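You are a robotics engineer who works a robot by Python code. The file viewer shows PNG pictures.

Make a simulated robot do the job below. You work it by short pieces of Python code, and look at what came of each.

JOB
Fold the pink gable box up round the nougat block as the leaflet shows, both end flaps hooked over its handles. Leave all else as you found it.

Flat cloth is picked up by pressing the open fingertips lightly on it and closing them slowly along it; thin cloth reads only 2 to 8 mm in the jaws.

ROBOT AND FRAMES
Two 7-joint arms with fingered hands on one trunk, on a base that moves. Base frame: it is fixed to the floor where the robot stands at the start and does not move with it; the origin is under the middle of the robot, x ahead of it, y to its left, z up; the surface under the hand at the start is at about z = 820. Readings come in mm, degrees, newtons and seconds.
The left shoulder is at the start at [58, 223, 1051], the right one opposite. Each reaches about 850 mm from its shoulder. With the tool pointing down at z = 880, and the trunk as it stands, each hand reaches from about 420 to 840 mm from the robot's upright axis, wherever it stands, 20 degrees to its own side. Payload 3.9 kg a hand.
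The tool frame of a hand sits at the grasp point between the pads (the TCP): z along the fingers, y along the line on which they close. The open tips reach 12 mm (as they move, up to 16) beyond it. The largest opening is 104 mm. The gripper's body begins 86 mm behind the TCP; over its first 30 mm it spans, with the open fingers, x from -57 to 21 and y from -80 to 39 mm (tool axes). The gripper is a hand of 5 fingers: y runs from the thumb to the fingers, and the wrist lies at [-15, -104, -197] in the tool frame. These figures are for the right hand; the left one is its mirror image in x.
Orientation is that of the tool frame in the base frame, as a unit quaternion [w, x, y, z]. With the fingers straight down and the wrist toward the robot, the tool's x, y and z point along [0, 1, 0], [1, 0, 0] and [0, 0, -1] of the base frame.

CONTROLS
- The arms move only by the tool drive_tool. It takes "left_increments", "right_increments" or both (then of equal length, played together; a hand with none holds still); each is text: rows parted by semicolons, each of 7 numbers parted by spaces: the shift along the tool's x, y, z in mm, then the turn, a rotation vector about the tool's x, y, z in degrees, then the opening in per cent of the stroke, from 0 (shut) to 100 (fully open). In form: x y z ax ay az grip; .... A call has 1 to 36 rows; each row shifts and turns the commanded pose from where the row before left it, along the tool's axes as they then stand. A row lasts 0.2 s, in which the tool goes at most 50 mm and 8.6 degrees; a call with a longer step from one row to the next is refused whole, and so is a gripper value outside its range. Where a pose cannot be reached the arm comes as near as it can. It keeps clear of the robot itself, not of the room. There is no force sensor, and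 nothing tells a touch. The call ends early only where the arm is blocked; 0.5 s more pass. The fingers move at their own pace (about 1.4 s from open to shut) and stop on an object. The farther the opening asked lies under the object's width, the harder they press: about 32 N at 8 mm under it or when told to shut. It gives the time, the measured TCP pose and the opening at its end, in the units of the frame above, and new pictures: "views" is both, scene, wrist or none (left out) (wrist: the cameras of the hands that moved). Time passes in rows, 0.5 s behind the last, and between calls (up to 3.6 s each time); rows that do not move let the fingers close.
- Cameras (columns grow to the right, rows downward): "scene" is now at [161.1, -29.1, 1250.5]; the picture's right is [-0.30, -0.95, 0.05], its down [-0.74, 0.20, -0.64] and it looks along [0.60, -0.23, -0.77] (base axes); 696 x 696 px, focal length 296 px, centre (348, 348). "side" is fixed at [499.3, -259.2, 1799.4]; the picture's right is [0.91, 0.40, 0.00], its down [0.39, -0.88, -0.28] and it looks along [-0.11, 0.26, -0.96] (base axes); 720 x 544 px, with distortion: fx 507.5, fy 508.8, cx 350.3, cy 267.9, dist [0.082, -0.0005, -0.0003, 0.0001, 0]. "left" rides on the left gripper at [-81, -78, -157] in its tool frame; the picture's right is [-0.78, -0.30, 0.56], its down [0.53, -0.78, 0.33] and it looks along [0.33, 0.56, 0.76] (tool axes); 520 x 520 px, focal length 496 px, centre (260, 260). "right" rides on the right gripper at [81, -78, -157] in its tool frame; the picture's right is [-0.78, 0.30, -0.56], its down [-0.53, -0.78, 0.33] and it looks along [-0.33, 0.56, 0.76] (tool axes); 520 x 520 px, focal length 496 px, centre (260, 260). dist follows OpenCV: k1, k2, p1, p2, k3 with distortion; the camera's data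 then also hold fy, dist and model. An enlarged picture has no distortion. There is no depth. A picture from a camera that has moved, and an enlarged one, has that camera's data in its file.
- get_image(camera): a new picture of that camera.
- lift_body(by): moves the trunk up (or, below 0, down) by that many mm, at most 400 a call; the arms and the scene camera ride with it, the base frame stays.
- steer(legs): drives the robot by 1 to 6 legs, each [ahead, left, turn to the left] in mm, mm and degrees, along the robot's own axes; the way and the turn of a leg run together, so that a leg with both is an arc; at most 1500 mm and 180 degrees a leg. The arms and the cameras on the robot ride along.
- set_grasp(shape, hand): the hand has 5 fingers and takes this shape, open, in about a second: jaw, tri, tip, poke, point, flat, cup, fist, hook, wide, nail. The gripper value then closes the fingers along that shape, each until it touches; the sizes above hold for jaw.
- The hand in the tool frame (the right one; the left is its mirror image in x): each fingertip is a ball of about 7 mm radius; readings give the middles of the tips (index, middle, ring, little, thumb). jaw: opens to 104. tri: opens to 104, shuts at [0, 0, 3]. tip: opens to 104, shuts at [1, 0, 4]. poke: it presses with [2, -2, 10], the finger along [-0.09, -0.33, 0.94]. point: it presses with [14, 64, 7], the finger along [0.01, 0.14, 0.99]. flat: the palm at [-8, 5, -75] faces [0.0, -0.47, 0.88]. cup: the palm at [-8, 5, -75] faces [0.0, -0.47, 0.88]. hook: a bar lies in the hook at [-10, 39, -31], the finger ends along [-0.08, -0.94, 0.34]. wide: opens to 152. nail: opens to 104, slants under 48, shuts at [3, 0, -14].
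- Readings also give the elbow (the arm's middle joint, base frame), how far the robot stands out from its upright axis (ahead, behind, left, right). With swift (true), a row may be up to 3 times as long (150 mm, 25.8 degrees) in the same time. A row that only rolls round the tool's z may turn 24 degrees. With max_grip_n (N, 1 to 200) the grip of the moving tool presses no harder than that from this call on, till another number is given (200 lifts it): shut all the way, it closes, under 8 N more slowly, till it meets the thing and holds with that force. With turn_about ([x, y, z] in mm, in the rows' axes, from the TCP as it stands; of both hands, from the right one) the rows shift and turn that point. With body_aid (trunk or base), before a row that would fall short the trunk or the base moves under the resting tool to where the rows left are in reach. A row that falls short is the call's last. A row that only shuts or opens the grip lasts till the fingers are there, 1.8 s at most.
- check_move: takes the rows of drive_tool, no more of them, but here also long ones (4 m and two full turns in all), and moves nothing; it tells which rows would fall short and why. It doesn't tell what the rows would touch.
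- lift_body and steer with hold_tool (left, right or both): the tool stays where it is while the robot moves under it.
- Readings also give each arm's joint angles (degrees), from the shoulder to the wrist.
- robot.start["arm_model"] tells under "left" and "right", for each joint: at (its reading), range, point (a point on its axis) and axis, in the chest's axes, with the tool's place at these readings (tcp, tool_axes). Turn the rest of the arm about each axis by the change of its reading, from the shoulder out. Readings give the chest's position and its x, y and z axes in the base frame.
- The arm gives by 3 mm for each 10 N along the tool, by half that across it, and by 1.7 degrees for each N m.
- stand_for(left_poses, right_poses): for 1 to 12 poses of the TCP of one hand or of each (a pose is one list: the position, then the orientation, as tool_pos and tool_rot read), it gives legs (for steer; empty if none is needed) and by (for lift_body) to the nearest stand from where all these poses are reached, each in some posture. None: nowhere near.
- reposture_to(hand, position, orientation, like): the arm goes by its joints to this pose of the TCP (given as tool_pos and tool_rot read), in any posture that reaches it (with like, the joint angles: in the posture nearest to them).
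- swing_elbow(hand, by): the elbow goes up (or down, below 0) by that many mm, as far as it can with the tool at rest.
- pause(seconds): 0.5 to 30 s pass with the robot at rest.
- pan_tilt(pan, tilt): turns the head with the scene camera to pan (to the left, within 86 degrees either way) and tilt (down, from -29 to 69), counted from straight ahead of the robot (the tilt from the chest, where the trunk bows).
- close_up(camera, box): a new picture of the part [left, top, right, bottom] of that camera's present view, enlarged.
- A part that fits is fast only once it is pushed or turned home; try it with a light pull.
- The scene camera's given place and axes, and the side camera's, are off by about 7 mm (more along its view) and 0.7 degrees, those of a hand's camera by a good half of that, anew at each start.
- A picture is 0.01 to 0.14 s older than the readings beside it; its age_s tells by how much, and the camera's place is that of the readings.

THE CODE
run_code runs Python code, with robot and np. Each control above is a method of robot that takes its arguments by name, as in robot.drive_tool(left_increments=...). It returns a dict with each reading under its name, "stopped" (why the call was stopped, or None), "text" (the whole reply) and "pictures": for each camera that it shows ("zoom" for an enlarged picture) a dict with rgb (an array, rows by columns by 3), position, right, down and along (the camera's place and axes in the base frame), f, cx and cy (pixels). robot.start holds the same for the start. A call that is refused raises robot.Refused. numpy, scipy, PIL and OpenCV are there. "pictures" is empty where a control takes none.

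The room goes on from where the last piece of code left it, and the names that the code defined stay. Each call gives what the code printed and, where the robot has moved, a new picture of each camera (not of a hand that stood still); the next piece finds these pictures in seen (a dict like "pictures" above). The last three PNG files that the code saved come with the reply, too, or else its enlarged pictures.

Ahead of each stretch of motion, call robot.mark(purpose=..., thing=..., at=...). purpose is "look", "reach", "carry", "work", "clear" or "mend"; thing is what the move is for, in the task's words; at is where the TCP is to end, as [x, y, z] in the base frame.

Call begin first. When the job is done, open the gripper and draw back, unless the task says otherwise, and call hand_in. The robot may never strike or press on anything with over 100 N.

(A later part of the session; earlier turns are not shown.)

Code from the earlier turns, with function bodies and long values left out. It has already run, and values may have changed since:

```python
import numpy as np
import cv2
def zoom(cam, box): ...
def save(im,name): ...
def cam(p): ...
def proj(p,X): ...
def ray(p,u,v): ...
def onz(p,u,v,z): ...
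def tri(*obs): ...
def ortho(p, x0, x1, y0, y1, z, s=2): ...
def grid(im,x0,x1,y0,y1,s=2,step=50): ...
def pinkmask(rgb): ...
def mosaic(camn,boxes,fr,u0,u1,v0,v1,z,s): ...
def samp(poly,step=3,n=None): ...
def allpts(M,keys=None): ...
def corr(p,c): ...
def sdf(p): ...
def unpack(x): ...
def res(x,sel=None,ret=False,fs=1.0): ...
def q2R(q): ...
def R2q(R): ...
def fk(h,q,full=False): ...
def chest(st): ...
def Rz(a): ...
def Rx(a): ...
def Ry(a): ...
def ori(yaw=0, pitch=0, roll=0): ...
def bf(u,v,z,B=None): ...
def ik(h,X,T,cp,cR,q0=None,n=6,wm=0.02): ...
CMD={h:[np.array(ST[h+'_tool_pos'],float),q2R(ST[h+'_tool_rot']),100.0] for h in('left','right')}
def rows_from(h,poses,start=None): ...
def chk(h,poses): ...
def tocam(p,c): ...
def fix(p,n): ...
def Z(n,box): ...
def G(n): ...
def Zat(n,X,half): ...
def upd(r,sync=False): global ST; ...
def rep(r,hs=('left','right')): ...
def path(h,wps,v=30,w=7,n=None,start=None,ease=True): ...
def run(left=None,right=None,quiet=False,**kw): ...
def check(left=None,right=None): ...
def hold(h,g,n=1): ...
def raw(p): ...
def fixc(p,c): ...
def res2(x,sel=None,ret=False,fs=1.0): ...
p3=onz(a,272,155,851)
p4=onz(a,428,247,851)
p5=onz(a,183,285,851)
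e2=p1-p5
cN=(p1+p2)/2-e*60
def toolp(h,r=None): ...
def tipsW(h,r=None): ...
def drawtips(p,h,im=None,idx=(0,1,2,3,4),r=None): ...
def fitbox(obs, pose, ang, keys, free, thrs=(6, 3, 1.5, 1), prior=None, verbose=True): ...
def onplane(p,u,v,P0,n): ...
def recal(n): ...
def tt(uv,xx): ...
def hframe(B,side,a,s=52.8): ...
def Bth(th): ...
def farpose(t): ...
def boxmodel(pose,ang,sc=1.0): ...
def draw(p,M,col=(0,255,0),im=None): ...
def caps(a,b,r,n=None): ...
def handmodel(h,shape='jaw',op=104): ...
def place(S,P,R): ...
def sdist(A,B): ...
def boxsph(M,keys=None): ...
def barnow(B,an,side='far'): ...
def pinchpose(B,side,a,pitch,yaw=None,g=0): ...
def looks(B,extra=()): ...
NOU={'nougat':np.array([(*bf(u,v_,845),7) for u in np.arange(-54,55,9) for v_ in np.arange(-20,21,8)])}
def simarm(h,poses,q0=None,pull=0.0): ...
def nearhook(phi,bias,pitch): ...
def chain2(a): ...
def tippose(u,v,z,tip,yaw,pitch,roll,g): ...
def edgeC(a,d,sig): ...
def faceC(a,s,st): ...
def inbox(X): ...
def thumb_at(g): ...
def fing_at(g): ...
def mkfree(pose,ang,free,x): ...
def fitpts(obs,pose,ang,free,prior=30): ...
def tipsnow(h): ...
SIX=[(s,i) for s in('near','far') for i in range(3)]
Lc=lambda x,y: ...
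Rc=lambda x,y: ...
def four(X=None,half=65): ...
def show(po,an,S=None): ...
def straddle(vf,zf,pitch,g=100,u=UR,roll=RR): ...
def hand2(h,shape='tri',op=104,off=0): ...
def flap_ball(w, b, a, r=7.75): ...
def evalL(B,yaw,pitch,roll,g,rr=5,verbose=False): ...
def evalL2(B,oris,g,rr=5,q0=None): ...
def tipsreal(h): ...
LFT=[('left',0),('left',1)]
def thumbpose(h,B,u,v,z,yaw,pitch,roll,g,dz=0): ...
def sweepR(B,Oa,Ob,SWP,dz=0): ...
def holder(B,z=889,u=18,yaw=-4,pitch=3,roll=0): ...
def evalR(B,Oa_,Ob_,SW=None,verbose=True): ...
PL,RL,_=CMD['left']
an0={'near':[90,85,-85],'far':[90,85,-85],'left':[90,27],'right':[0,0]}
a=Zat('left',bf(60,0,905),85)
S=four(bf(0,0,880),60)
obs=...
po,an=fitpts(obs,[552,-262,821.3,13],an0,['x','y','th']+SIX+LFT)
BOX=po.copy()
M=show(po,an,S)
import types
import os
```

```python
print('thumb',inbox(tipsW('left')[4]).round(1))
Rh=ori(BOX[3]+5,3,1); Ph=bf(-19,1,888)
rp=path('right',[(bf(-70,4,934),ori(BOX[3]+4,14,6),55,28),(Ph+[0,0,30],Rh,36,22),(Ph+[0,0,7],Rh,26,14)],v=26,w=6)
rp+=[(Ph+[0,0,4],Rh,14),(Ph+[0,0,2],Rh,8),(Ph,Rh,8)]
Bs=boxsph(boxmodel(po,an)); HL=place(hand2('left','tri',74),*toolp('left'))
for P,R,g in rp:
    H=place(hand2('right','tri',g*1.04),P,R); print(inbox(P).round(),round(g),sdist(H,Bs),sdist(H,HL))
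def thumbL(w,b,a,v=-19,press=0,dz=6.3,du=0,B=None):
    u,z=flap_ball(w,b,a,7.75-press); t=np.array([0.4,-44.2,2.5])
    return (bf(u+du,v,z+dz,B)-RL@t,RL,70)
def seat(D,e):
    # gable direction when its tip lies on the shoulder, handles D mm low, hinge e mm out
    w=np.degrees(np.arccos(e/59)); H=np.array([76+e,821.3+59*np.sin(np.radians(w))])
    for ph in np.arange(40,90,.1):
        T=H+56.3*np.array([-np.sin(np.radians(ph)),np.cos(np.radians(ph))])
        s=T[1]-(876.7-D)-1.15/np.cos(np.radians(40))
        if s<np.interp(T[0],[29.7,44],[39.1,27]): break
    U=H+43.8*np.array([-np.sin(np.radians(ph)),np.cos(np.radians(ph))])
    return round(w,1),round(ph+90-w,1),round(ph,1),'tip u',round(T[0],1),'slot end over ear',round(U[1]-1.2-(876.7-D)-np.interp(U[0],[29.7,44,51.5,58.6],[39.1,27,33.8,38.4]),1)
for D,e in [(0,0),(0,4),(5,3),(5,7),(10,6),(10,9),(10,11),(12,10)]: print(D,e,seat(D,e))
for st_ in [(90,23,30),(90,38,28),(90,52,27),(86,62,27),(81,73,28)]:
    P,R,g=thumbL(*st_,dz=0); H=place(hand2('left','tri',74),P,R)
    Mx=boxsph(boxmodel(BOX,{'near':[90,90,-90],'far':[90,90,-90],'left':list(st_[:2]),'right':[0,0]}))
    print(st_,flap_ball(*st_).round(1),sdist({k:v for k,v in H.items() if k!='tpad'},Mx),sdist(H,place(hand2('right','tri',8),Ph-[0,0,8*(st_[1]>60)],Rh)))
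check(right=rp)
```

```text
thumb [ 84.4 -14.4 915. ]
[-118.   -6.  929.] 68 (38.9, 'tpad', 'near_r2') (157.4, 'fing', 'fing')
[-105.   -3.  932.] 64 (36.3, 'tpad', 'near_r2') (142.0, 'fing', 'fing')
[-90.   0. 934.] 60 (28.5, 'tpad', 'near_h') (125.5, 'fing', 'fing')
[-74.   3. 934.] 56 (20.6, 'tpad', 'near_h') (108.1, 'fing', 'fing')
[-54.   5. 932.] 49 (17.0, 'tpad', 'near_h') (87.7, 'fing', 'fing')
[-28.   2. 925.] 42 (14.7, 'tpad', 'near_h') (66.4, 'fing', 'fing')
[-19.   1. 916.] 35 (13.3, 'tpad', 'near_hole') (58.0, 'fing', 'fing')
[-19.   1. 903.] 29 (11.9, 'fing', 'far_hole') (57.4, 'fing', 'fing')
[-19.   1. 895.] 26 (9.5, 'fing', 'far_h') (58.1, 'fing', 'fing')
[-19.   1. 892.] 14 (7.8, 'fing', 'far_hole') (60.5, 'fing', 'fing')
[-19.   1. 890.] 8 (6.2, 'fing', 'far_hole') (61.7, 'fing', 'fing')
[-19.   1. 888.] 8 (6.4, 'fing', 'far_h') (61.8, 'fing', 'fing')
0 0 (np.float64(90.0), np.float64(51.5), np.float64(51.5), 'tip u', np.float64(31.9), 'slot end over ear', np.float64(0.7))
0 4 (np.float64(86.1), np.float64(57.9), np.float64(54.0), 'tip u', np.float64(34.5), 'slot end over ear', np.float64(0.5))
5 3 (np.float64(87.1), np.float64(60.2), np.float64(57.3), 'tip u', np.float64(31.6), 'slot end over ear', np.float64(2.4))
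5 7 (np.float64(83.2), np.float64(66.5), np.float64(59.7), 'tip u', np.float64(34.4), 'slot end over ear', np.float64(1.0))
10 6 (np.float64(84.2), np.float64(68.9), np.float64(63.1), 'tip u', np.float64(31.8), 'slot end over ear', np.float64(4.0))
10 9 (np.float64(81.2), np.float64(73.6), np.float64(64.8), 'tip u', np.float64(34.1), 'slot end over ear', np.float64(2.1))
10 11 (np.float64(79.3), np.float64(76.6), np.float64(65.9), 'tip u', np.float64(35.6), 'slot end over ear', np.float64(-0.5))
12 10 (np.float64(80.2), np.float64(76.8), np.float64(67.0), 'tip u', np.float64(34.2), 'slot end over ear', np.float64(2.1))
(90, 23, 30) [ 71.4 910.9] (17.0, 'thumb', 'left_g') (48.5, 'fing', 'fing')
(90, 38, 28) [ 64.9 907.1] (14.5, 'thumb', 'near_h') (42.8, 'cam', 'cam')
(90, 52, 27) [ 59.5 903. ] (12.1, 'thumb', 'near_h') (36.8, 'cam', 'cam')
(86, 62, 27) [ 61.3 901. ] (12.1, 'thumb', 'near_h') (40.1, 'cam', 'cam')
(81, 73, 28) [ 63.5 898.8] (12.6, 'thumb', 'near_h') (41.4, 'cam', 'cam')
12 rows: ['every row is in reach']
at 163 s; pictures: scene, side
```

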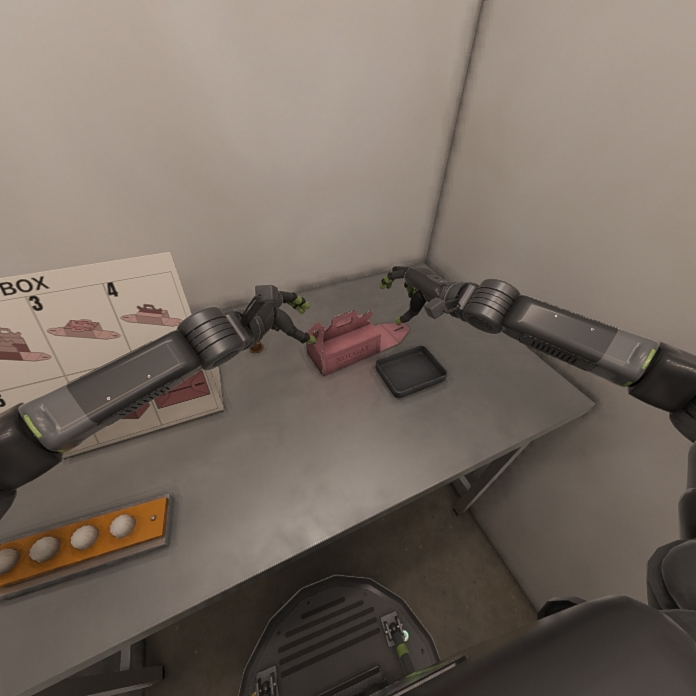

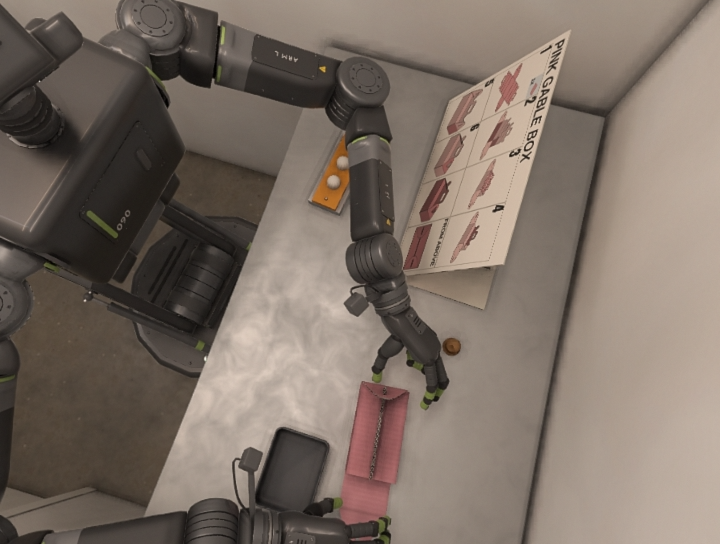

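```python
robot.mark(purpose='mend',thing='left end flap that sprang back: crease its gable further',at=(Ph-[0,0,9]).round().tolist())
rp2=rp+[(Ph,Rh,8)]*3+[(Ph-[0,0,d],Rh,8) for d in (2,4.5,7,9)]
cur=tuple(CMD['left'])
l1=path('left',[thumbL(90,23,31,press=-2)],n=3)
l2=[thumbL(90,30,29.5),thumbL(90,40,28),thumbL(90,48,27.3),thumbL(90,52,27),thumbL(88.5,56,27,press=.5),thumbL(86,62,27.3,press=1),thumbL(83,69,27.7,press=1.5,du=.5),thumbL(81,73.5,28,press=2,du=1.5)]
lp=[cur]*(len(rp2)-len(l1)-len(l2))+l1+l2
print(len(lp),len(rp2))
r=run(left=lp,right=rp2,max_grip_n=14)
print(inbox(tipsW('left')[4]).round(1),[inbox(t).round(1) for t in tipsW('right')[[0,1,4]]])
S=four(bf(20,0,880),60)
```

```text
19 19
t 166.8 stopped None
left [ 563.9 -202.8  908.1] err [-0.8  1.  -5.1] [ 0.1  0.4 -0.1] open 73.6 tri q [72.4, 17.7, -77.5, 86.0, 32.5, -37.4, 92.7]
   tips [[-8.7, 44.7, 3.9], [8.2, 43.5, 3.7], [24.4, -7.5, -54.5], [36.1, -9.8, -62.0], [-1.2, -43.5, 2.9]]
right [ 559.  -278.   883.6] err [0.2 2.6 4.6] [ 0.1 -0.2 -0.1] open 10.1 tri q [76.4, 47.5, -72.6, 96.2, 57.5, -59.6, 34.4]
   tips [[7.9, 9.0, 3.0], [-8.5, 9.9, 2.2], [-24.7, -6.5, -62.1], [-36.0, -6.9, -66.6], [0.7, -6.6, 1.5]]
[ 63.7 -19.5 899.3] [array([ -7.8,  10.2, 881.3]), array([-24. ,  12.5, 881.8]), array([-16.3,  -4.8, 881.7])]
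at 167 s; pictures: scene, right, left, side, a.png, b.png, c.png
```

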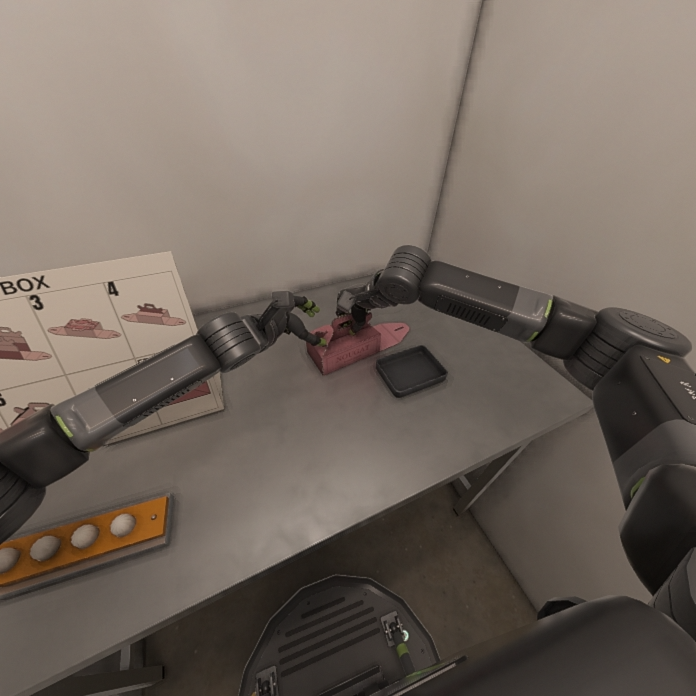

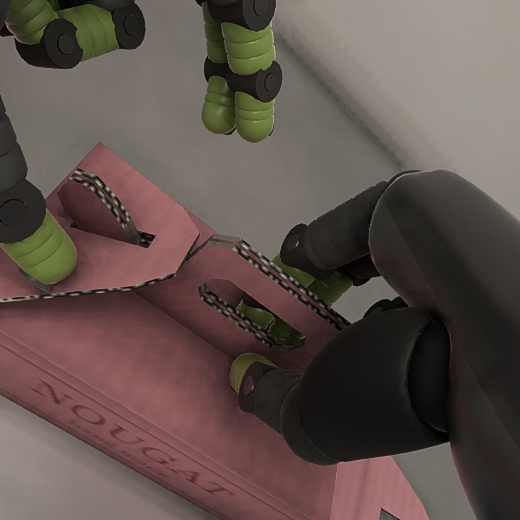

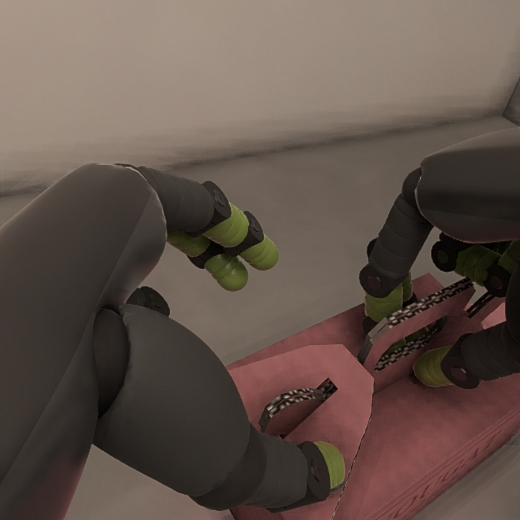

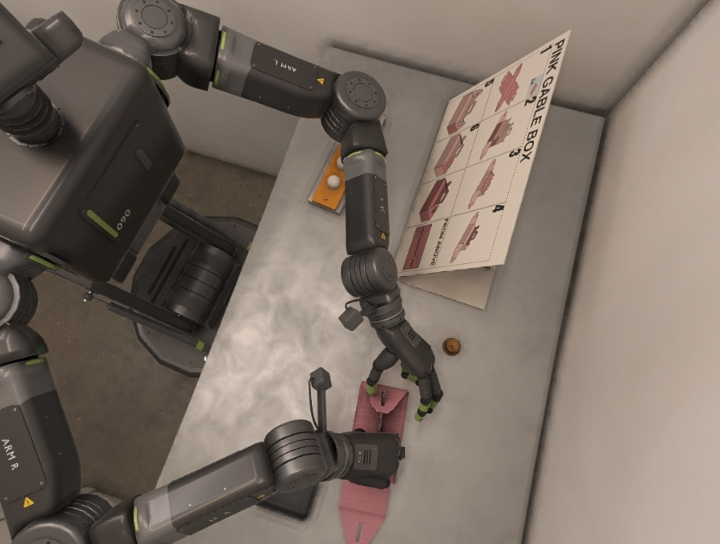

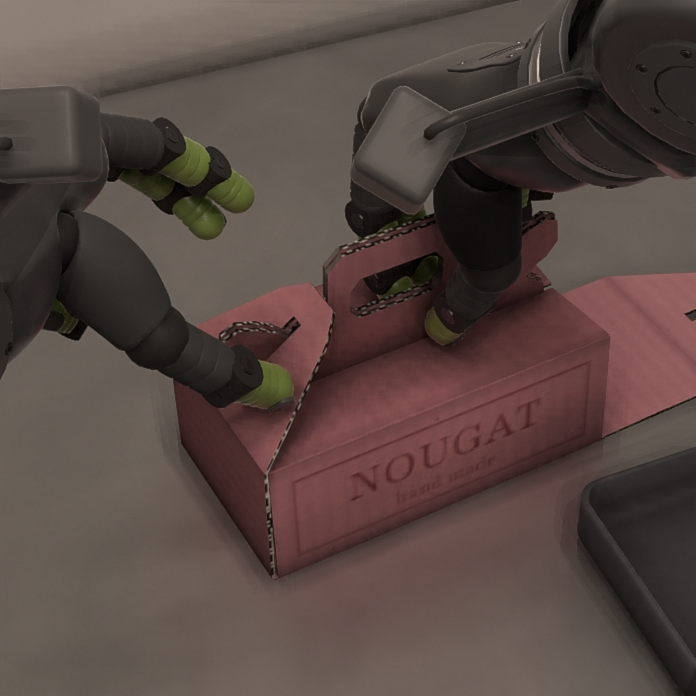

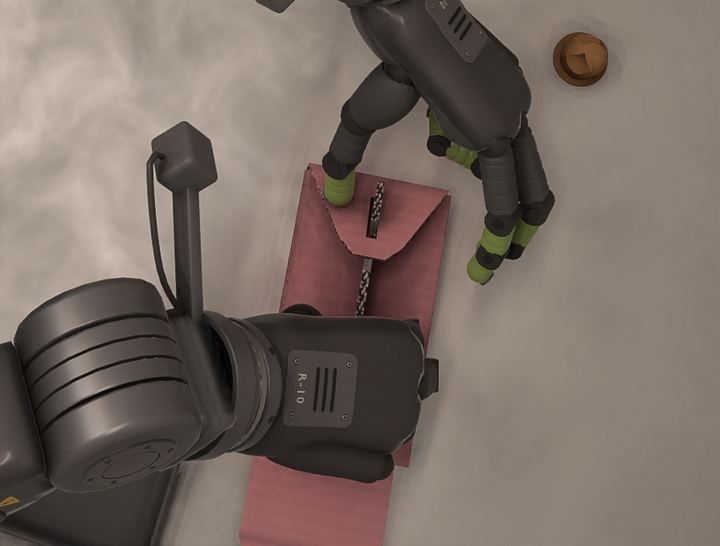

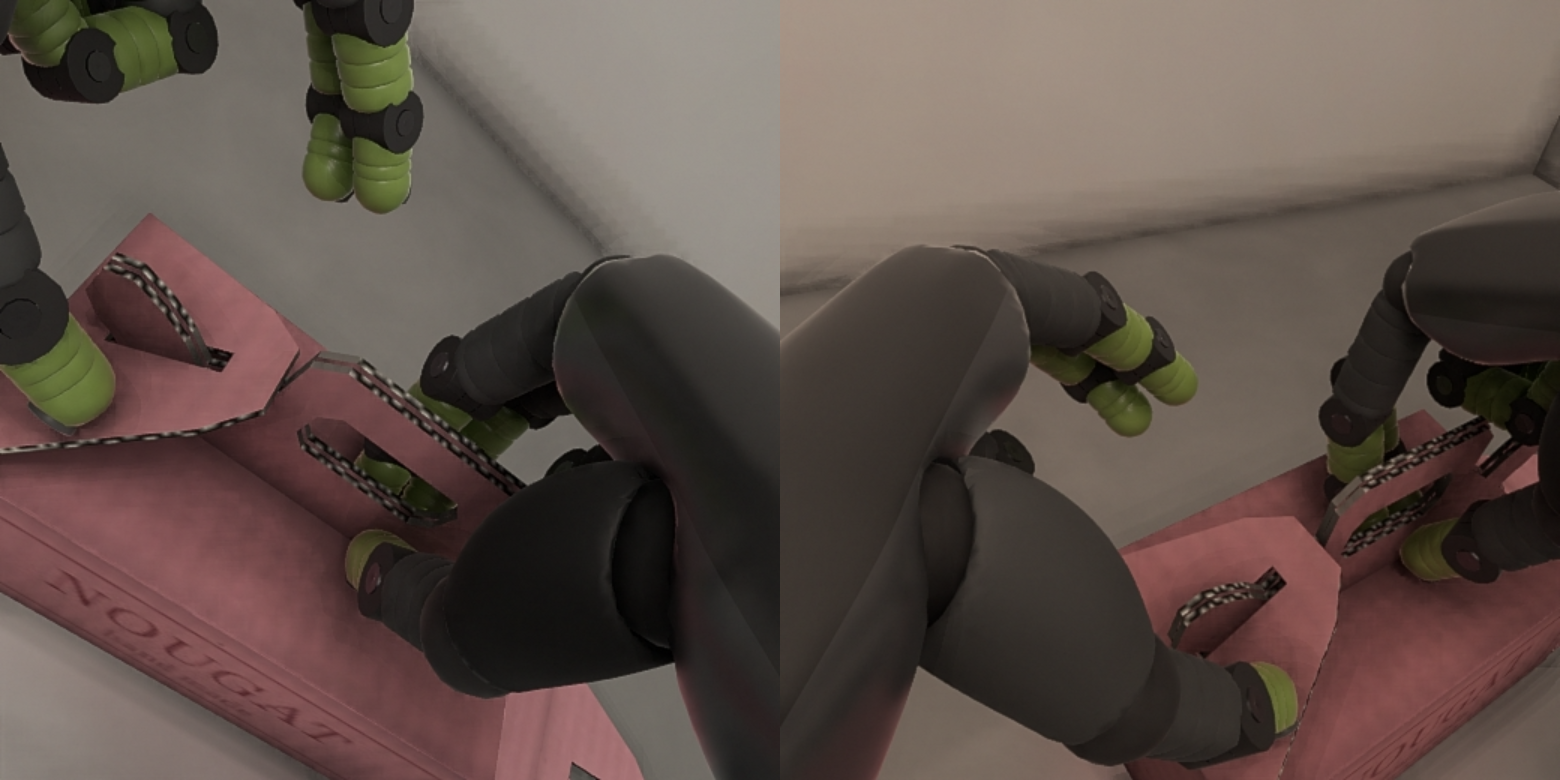

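```python
obs=[(S[0],'left_w2',0,(275,577)),(S[0],'left_w2',1,(268,473)),(S[0],'near_w2',1,(610,335)),(S[0],'near_w2',0,(602,438)),(S[0],'left_w1',1,(174,378)),
(S[1],'left_w2',1,(309,166)),(S[1],'left_w1',1,(449,192)),(S[1],'far_w2',1,(408,466)),(S[1],'left_g',3,(352,254)),(S[1],'left_g',2,(383,260)),
(S[2],'left_g',3,Rc(266,410)),(S[2],'left_g',2,Rc(298,352)),(S[2],'left_g',0,Rc(151,213)),(S[2],'left_g',4,Rc(195,433)),
(S[3],'left_g',3,Lc(1340,568)),(S[3],'left_g',2,Lc(1297,517)),(S[0],'left_g',3,(333,315)),(S[0],'left_g',2,(309,284)),
(S[2],'near_h',13,Rc(351,371)),(S[2],'near_h',6,Rc(108,263)),(S[0],'near_h',13,(342,253)),(S[0],'near_h',27,(549,288)),(S[0],'near_h',21,(557,222)),(S[3],'near_h',13,Lc(1363,490)),(S[3],'far_h',13,Lc(1357,480)),(S[2],'far_h',13,Rc(358,361)),(S[2],'far_h',6,Rc(116,254))]
po,an=fitpts(obs,BOX,{'near':[90,96,-96],'far':[90,96,-96],'left':[88,60],'right':[0,0]},['x','y','th']+SIX+LFT)
M=show(po,an,S)
```

```text
resid [ 0.8  0.4  1.2  0.9 16.   3.3  3.1  1.   1.8  1.6  0.6  0.4  2.2  0.7
  0.9  0.1  2.1  1.5  0.3  1.3  0.4  2.1  1.8  0.4  0.2  0.5  0.9]
[ 553.1 -263.1  821.3   13. ] {'near': array([  92.,   96., -101.]), 'far': array([ 87., 101., -94.]), 'left': array([89., 56.]), 'right': array([0., 0.])}
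near shoulder [ 73.9 -40.8 876.7] base [ 7.440e+01 -7.000e-01  8.706e+02] hole [ 15.1  -1.  896. ] [ 15.1  -1.9 916.3] top [ 22.9  -2.5 930.3] ear [ 65.7  -2.3 911.8]
far shoulder [ 74.9  42.9 876.6] base [ 74.4   2.7 871.3] hole [ 15.1   2.1 896.7] [1.51e+01 9.00e-01 9.17e+02] top [2.30e+01 1.00e-01 9.31e+02] ear [6.570e+01 6.000e-01 9.125e+02]
at 167 s; pictures: a.png, b.png, c.png
```

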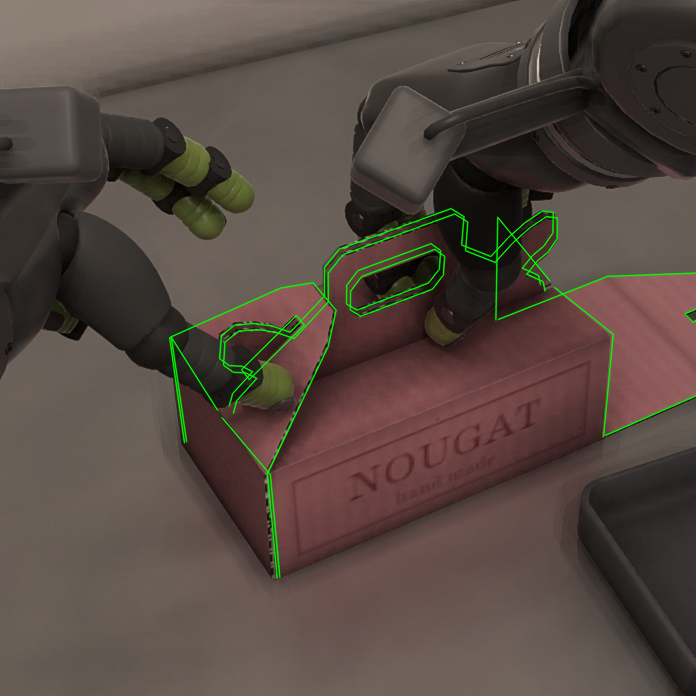

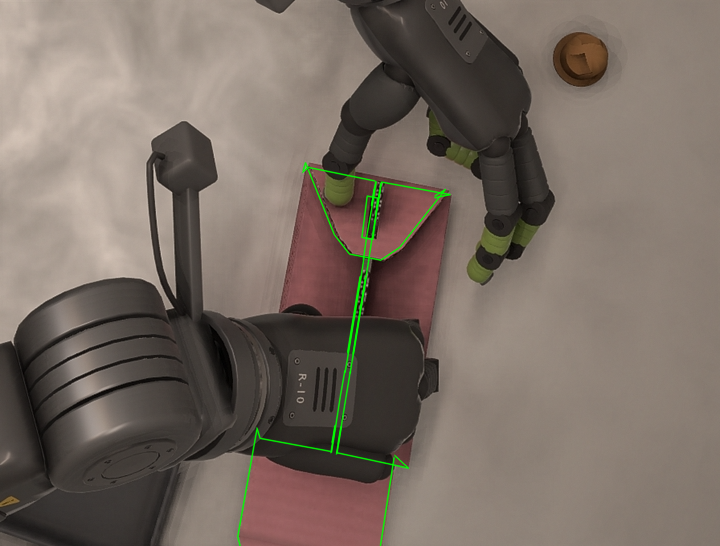

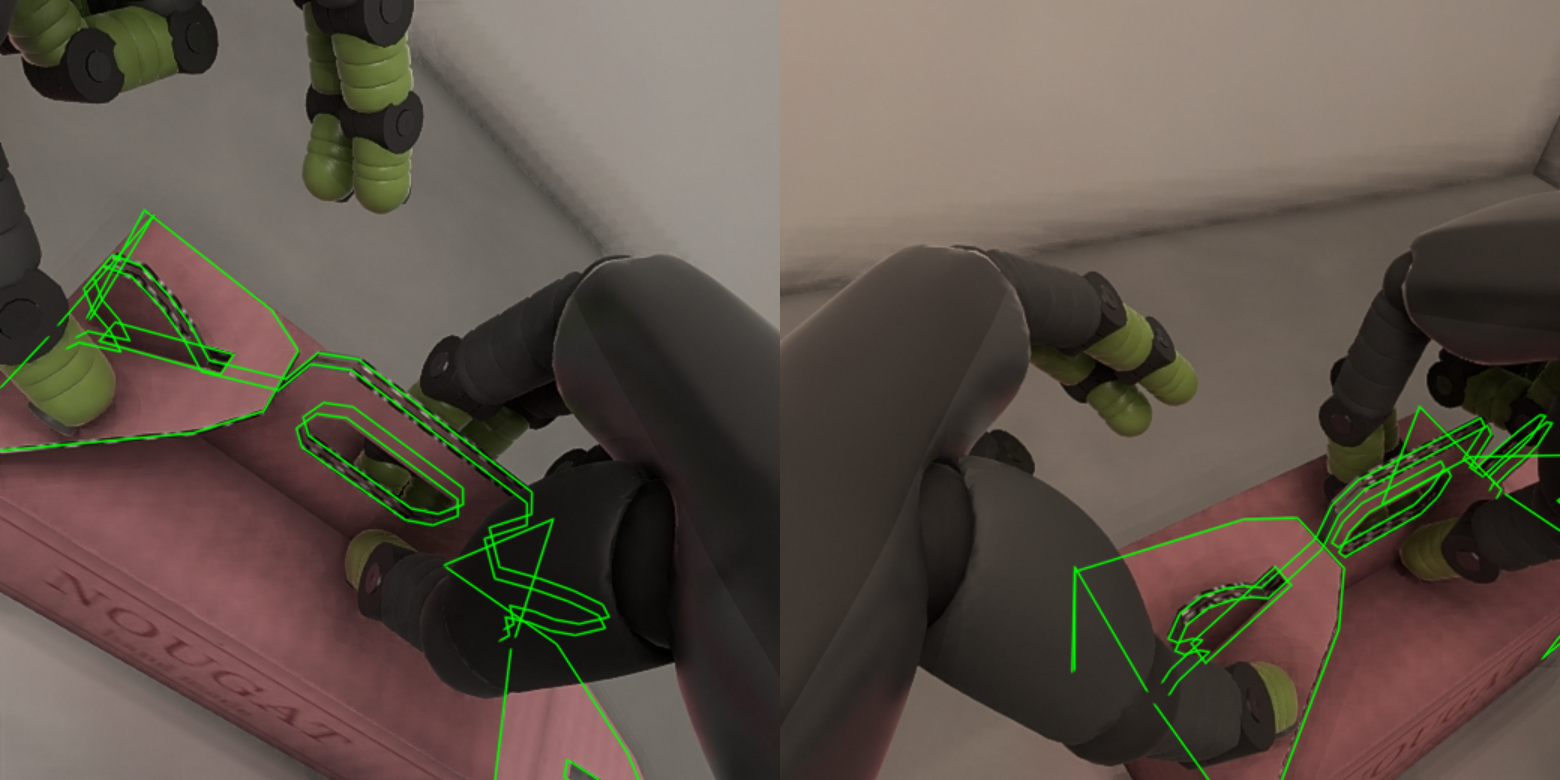

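```python
BOX=po.copy()
eu=bf(1,0,0)-bf(0,0,0); ev=bf(0,1,0)-bf(0,0,0); ez=np.array([0,0,1.])
Pr,Rr,_=CMD['right']; Pl,Rl,_=CMD['left']
rp=[(Pr-ez*d,Rr,8) for d in (2,5,8,10,10)]
lp=[(Pl+eu*a_-ez*d+ev*c,Rl,70) for a_,d,c in ((0.3,.8,.3),(1.5,2.5,.7),(3,4.3,1),(4.6,5.7,1.3),(5.5,6.3,1.5))]
robot.mark(purpose='work',thing='left end flap: crease its gable past the seat',at=lp[-1][0].round().tolist())
r=run(left=lp,right=rp)
print(inbox(tipsW('left')[4]).round(1),[inbox(t).round(1) for t in tipsW('right')[[0,1,4]]])
S=four(bf(20,0,880),60)
```

```text
t 168.5 stopped None
left [ 561.7 -196.9  905.8] err [-3.3  1.2 -1.1] [ 0.   0.6 -0. ] open 75.8 tri q [71.7, 18.6, -77.5, 86.3, 32.5, -36.7, 92.3]
   tips [[-8.7, 44.7, 3.9], [8.2, 43.5, 3.7], [24.4, -7.5, -54.5], [36.1, -9.8, -62.0], [-0.8, -42.8, 4.2]]
right [ 557.8 -279.9  882.5] err [-1.   0.7 13.5] [ 0.4 -0.6 -0.2] open 9.7 tri q [75.9, 47.6, -72.5, 96.2, 57.0, -59.1, 34.6]
   tips [[8.0, 10.5, 2.6], [-8.5, 9.9, 2.2], [-24.7, -6.5, -62.1], [-35.8, -6.9, -68.1], [0.4, -6.3, 0.7]]
[ 69.9 -18.  896.1] [array([ -8.7,  10.9, 880.7]), array([-25.2,  11.4, 880.8]), array([-17.5,  -5.4, 881.4])]
at 168 s; pictures: scene, left, side, a.png, b.png, c.png
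```

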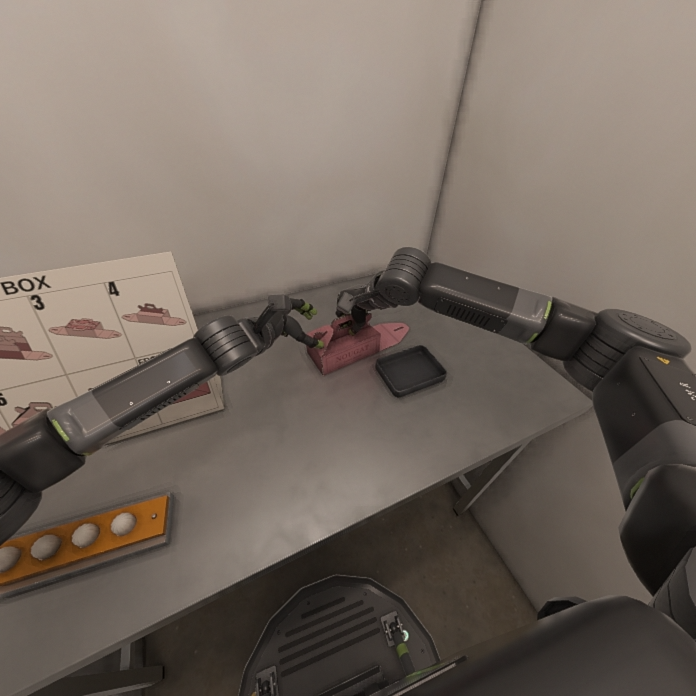

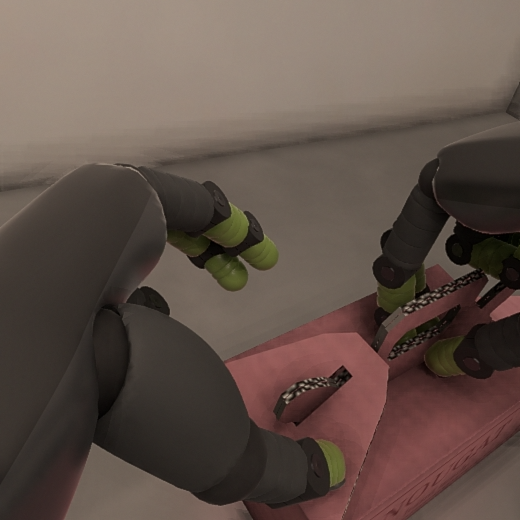

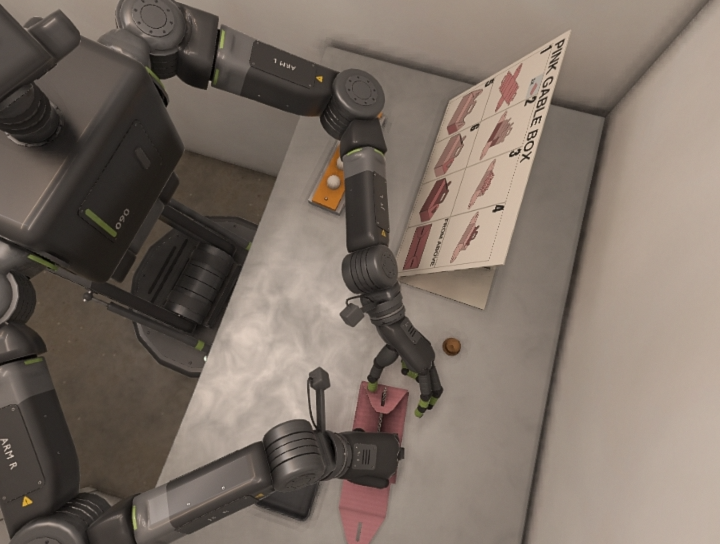

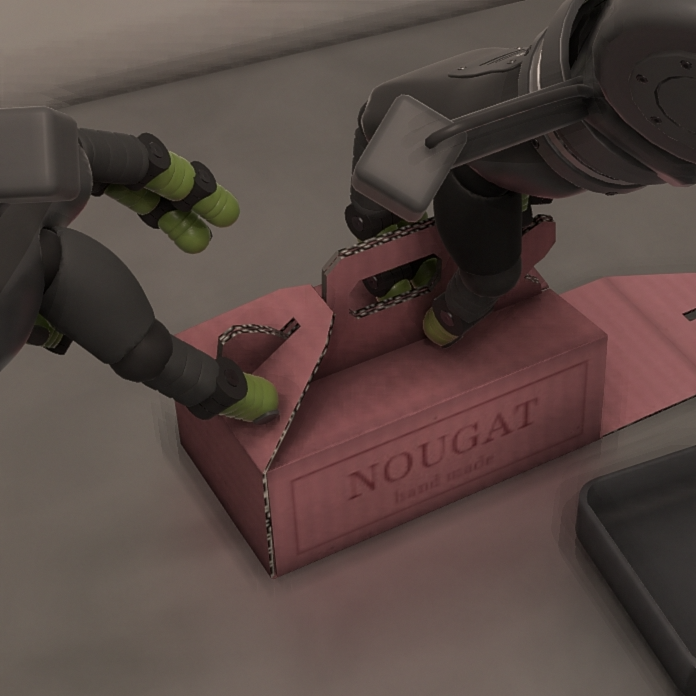

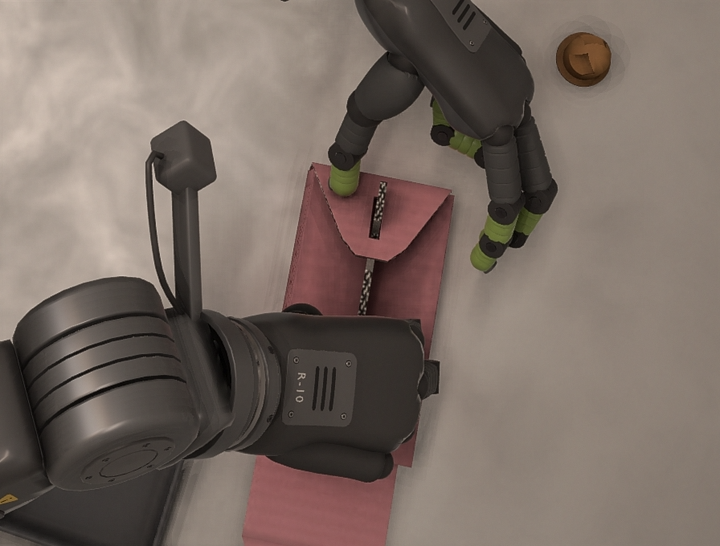

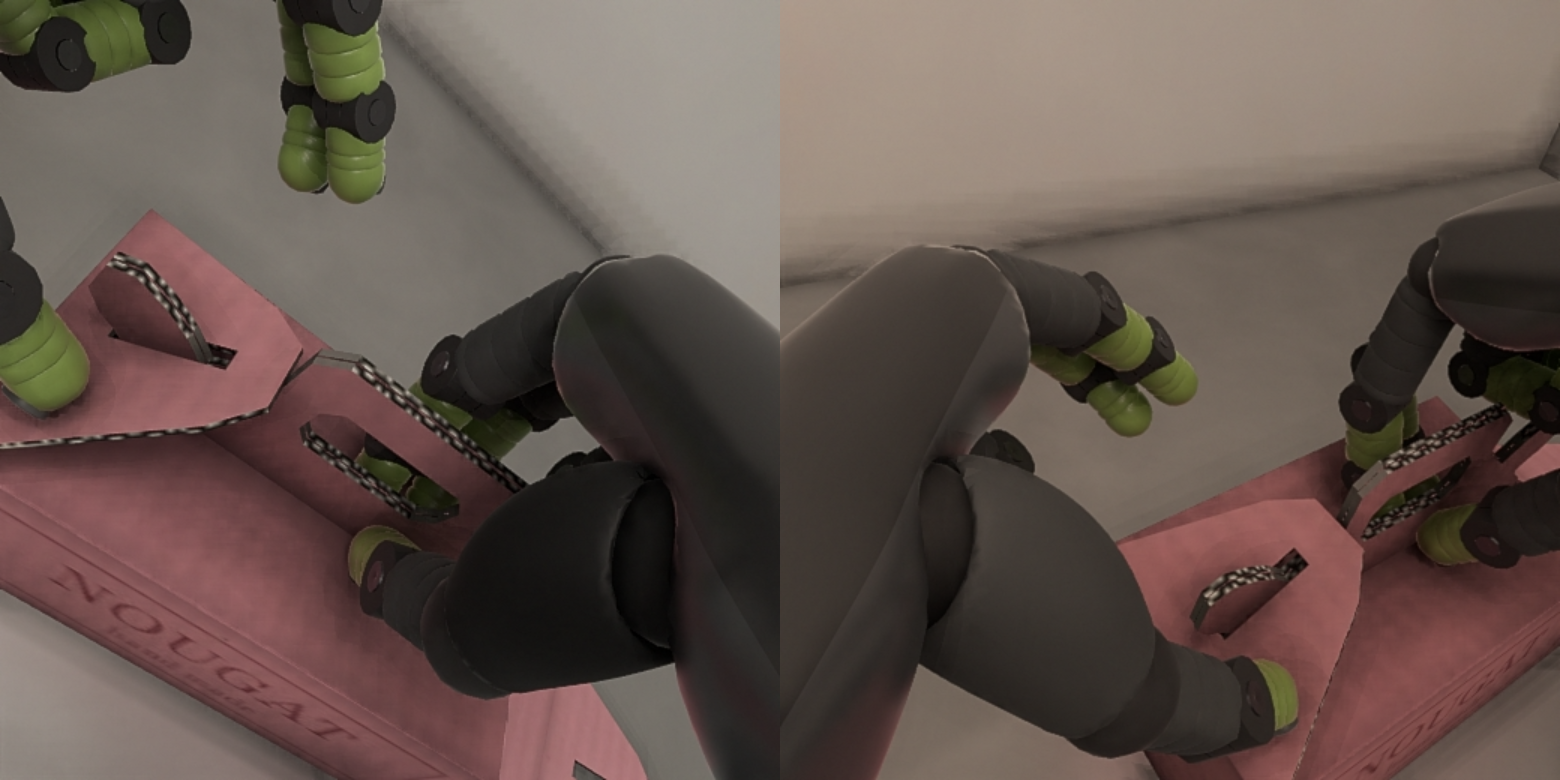

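```python
Pr,Rr,_=CMD['right']; Pl,Rl,_=CMD['left']
rp=[(Pr+ez*d,Rr,8) for d in (4,8,10)]
lp=[thumbL(88.5,56,17,v=-18.5,press=2),thumbL(88.5,55,24,v=-17.5,press=.5),thumbL(88.5,55,32,v=-17,press=0),thumbL(88,57,36,v=-16.5,press=1),thumbL(87,61,36,v=-16.5,press=2),thumbL(86.5,63.5,35.5,v=-16.5,press=3)]
print([np.round(p[0]-Pl,1) for p in lp])
robot.mark(purpose='work',thing='left end flap: press the gable home near its tip',at=lp[-1][0].round().tolist())
r=run(left=lp,right=rp)
print(inbox(tipsW('left')[4]).round(1),[inbox(t).round(1) for t in tipsW('right')[[0,1,4]]])
S=four(bf(20,0,880),60)
```

```text
[array([-1.8, -3.8,  4.3]), array([ 0.1, -7.9,  9.9]), array([  2. , -13.8,  15. ]), array([  3.4, -17.5,  15.9]), array([  3.6, -18.4,  13.7]), array([  3.7, -18.7,  11.5])]
t 170.2 stopped None
left [ 566.9 -215.   916. ] err [-1.7  1.8 -2.4] [ 0.2  0.6 -0.3] open 72.6 tri q [73.7, 15.5, -78.0, 83.9, 33.7, -37.6, 92.3]
   tips [[-8.7, 44.7, 3.9], [8.2, 43.5, 3.7], [24.4, -7.5, -54.5], [36.1, -9.8, -62.0], [-0.3, -44.7, 3.9]]
right [ 559.2 -278.1  883.7] err [0.4 2.5 4.7] [ 0.1 -0.3 -0. ] open 8.5 tri q [77.3, 47.7, -74.1, 96.2, 57.8, -59.1, 34.9]
   tips [[8.0, 10.7, 3.7], [-8.9, 11.1, 3.1], [-24.8, -6.3, -60.9], [-36.6, -7.1, -67.0], [-0.8, -7.6, 1.7]]
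[ 52.3 -18.6 905.8] [array([ -7.2,  12.8, 880.8]), array([-24. ,  14.5, 881.1]), array([-17.3,  -4.8, 881.6])]
at 170 s; pictures: scene, left, side, a.png, b.png, c.png
```

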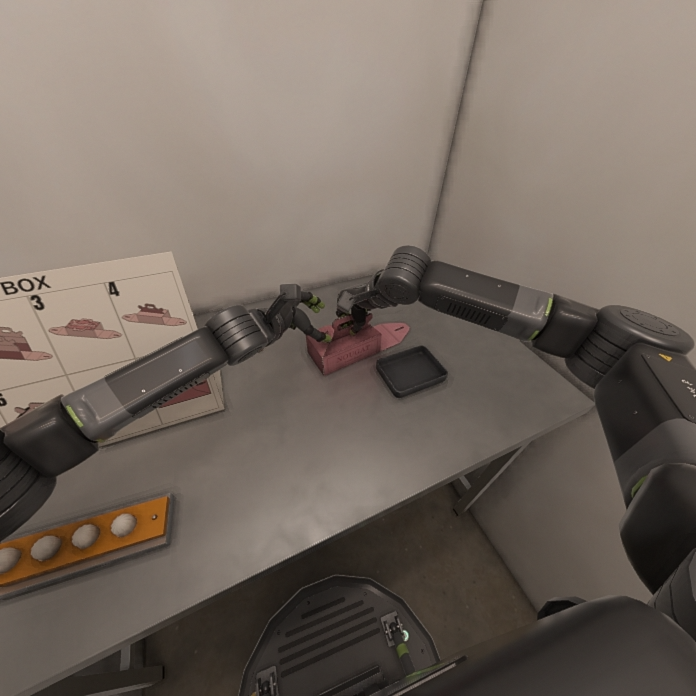

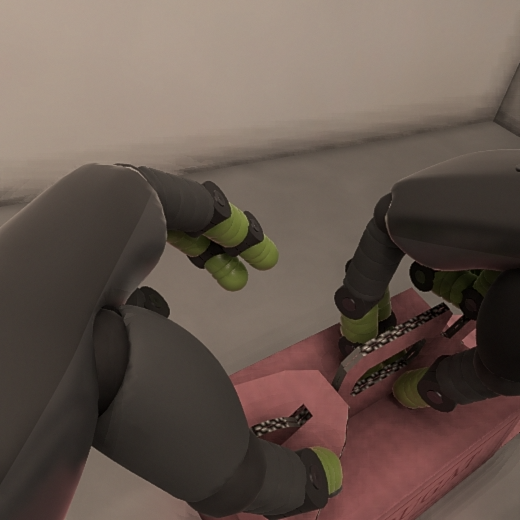

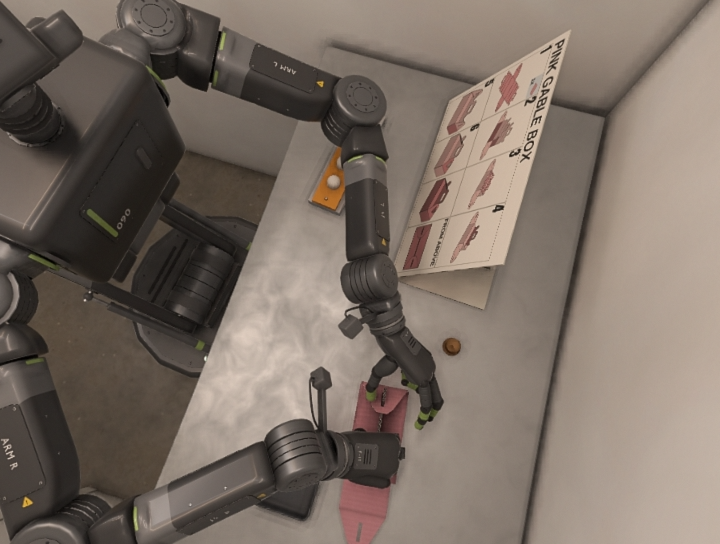

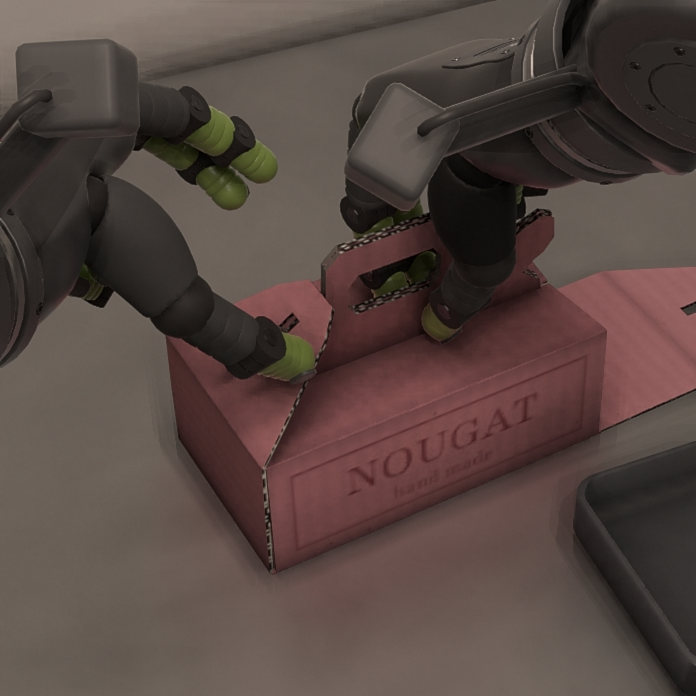

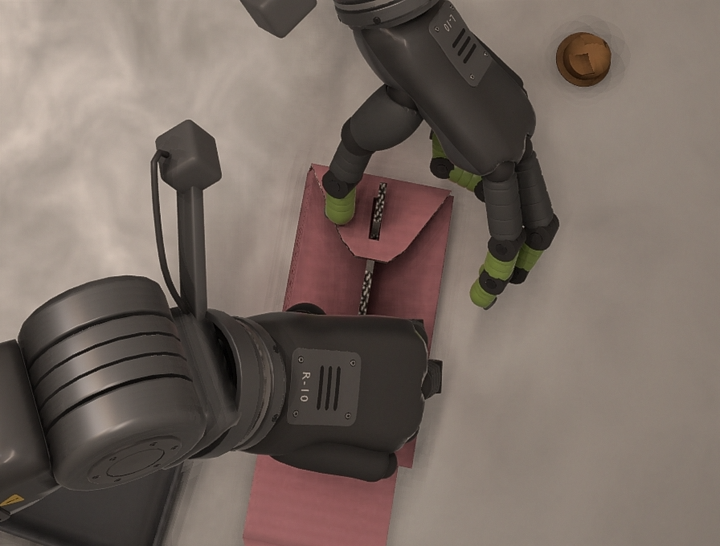

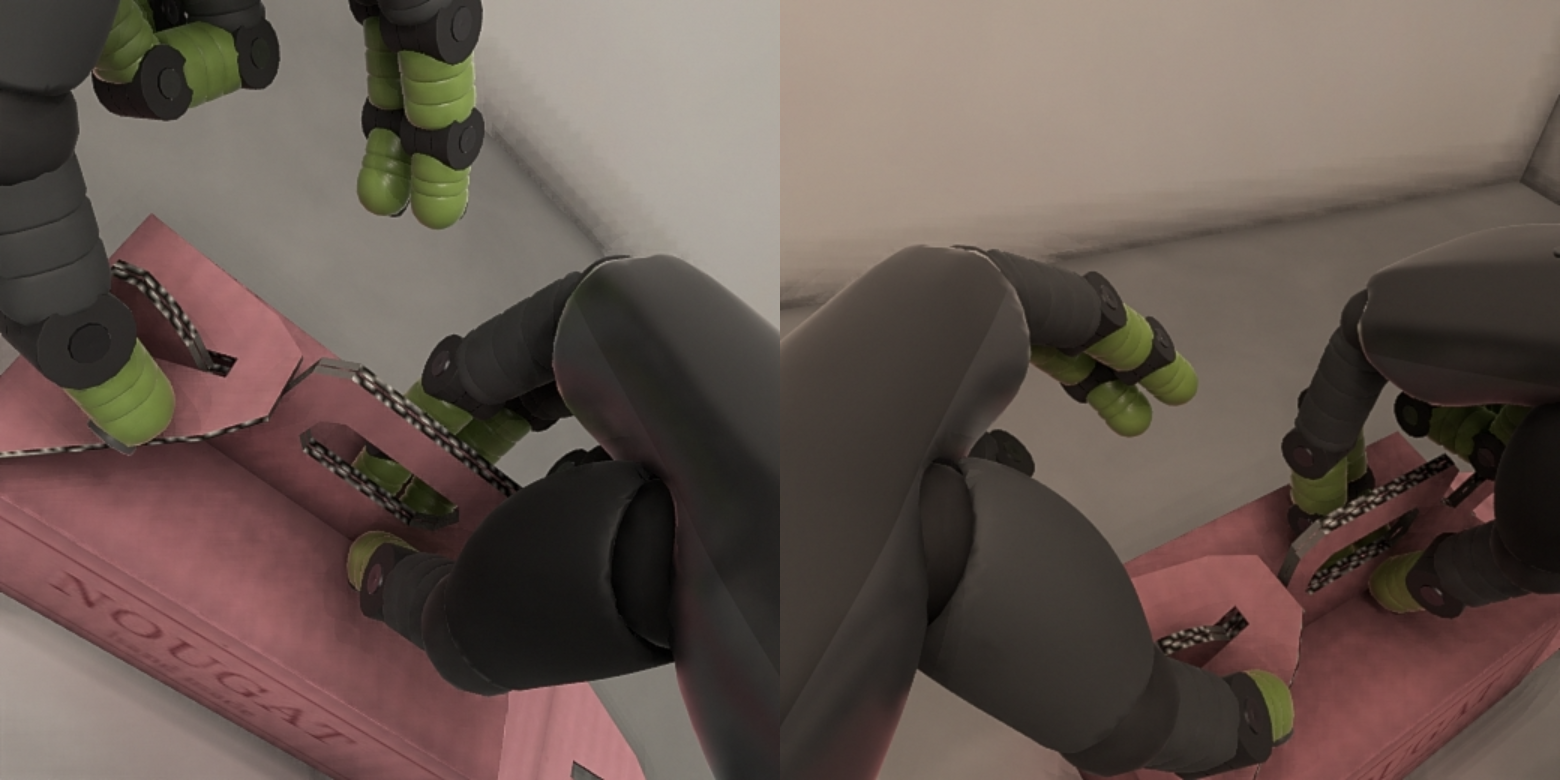

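```python
a=Zat('left',bf(36,0,912),55); b=Zat('right',bf(36,0,912),55); c=Zat('side',bf(52,0,900),28); d=Zat('scene',bf(45,0,905),22)
save(np.hstack([cv2.resize(a['rgb'],(720,720)),cv2.resize(b['rgb'],(720,720))]),'a.png');save(c['rgb'],'b.png');save(d['rgb'],'c.png')
```

```text
at 170 s; pictures: a.png, b.png, c.png
```

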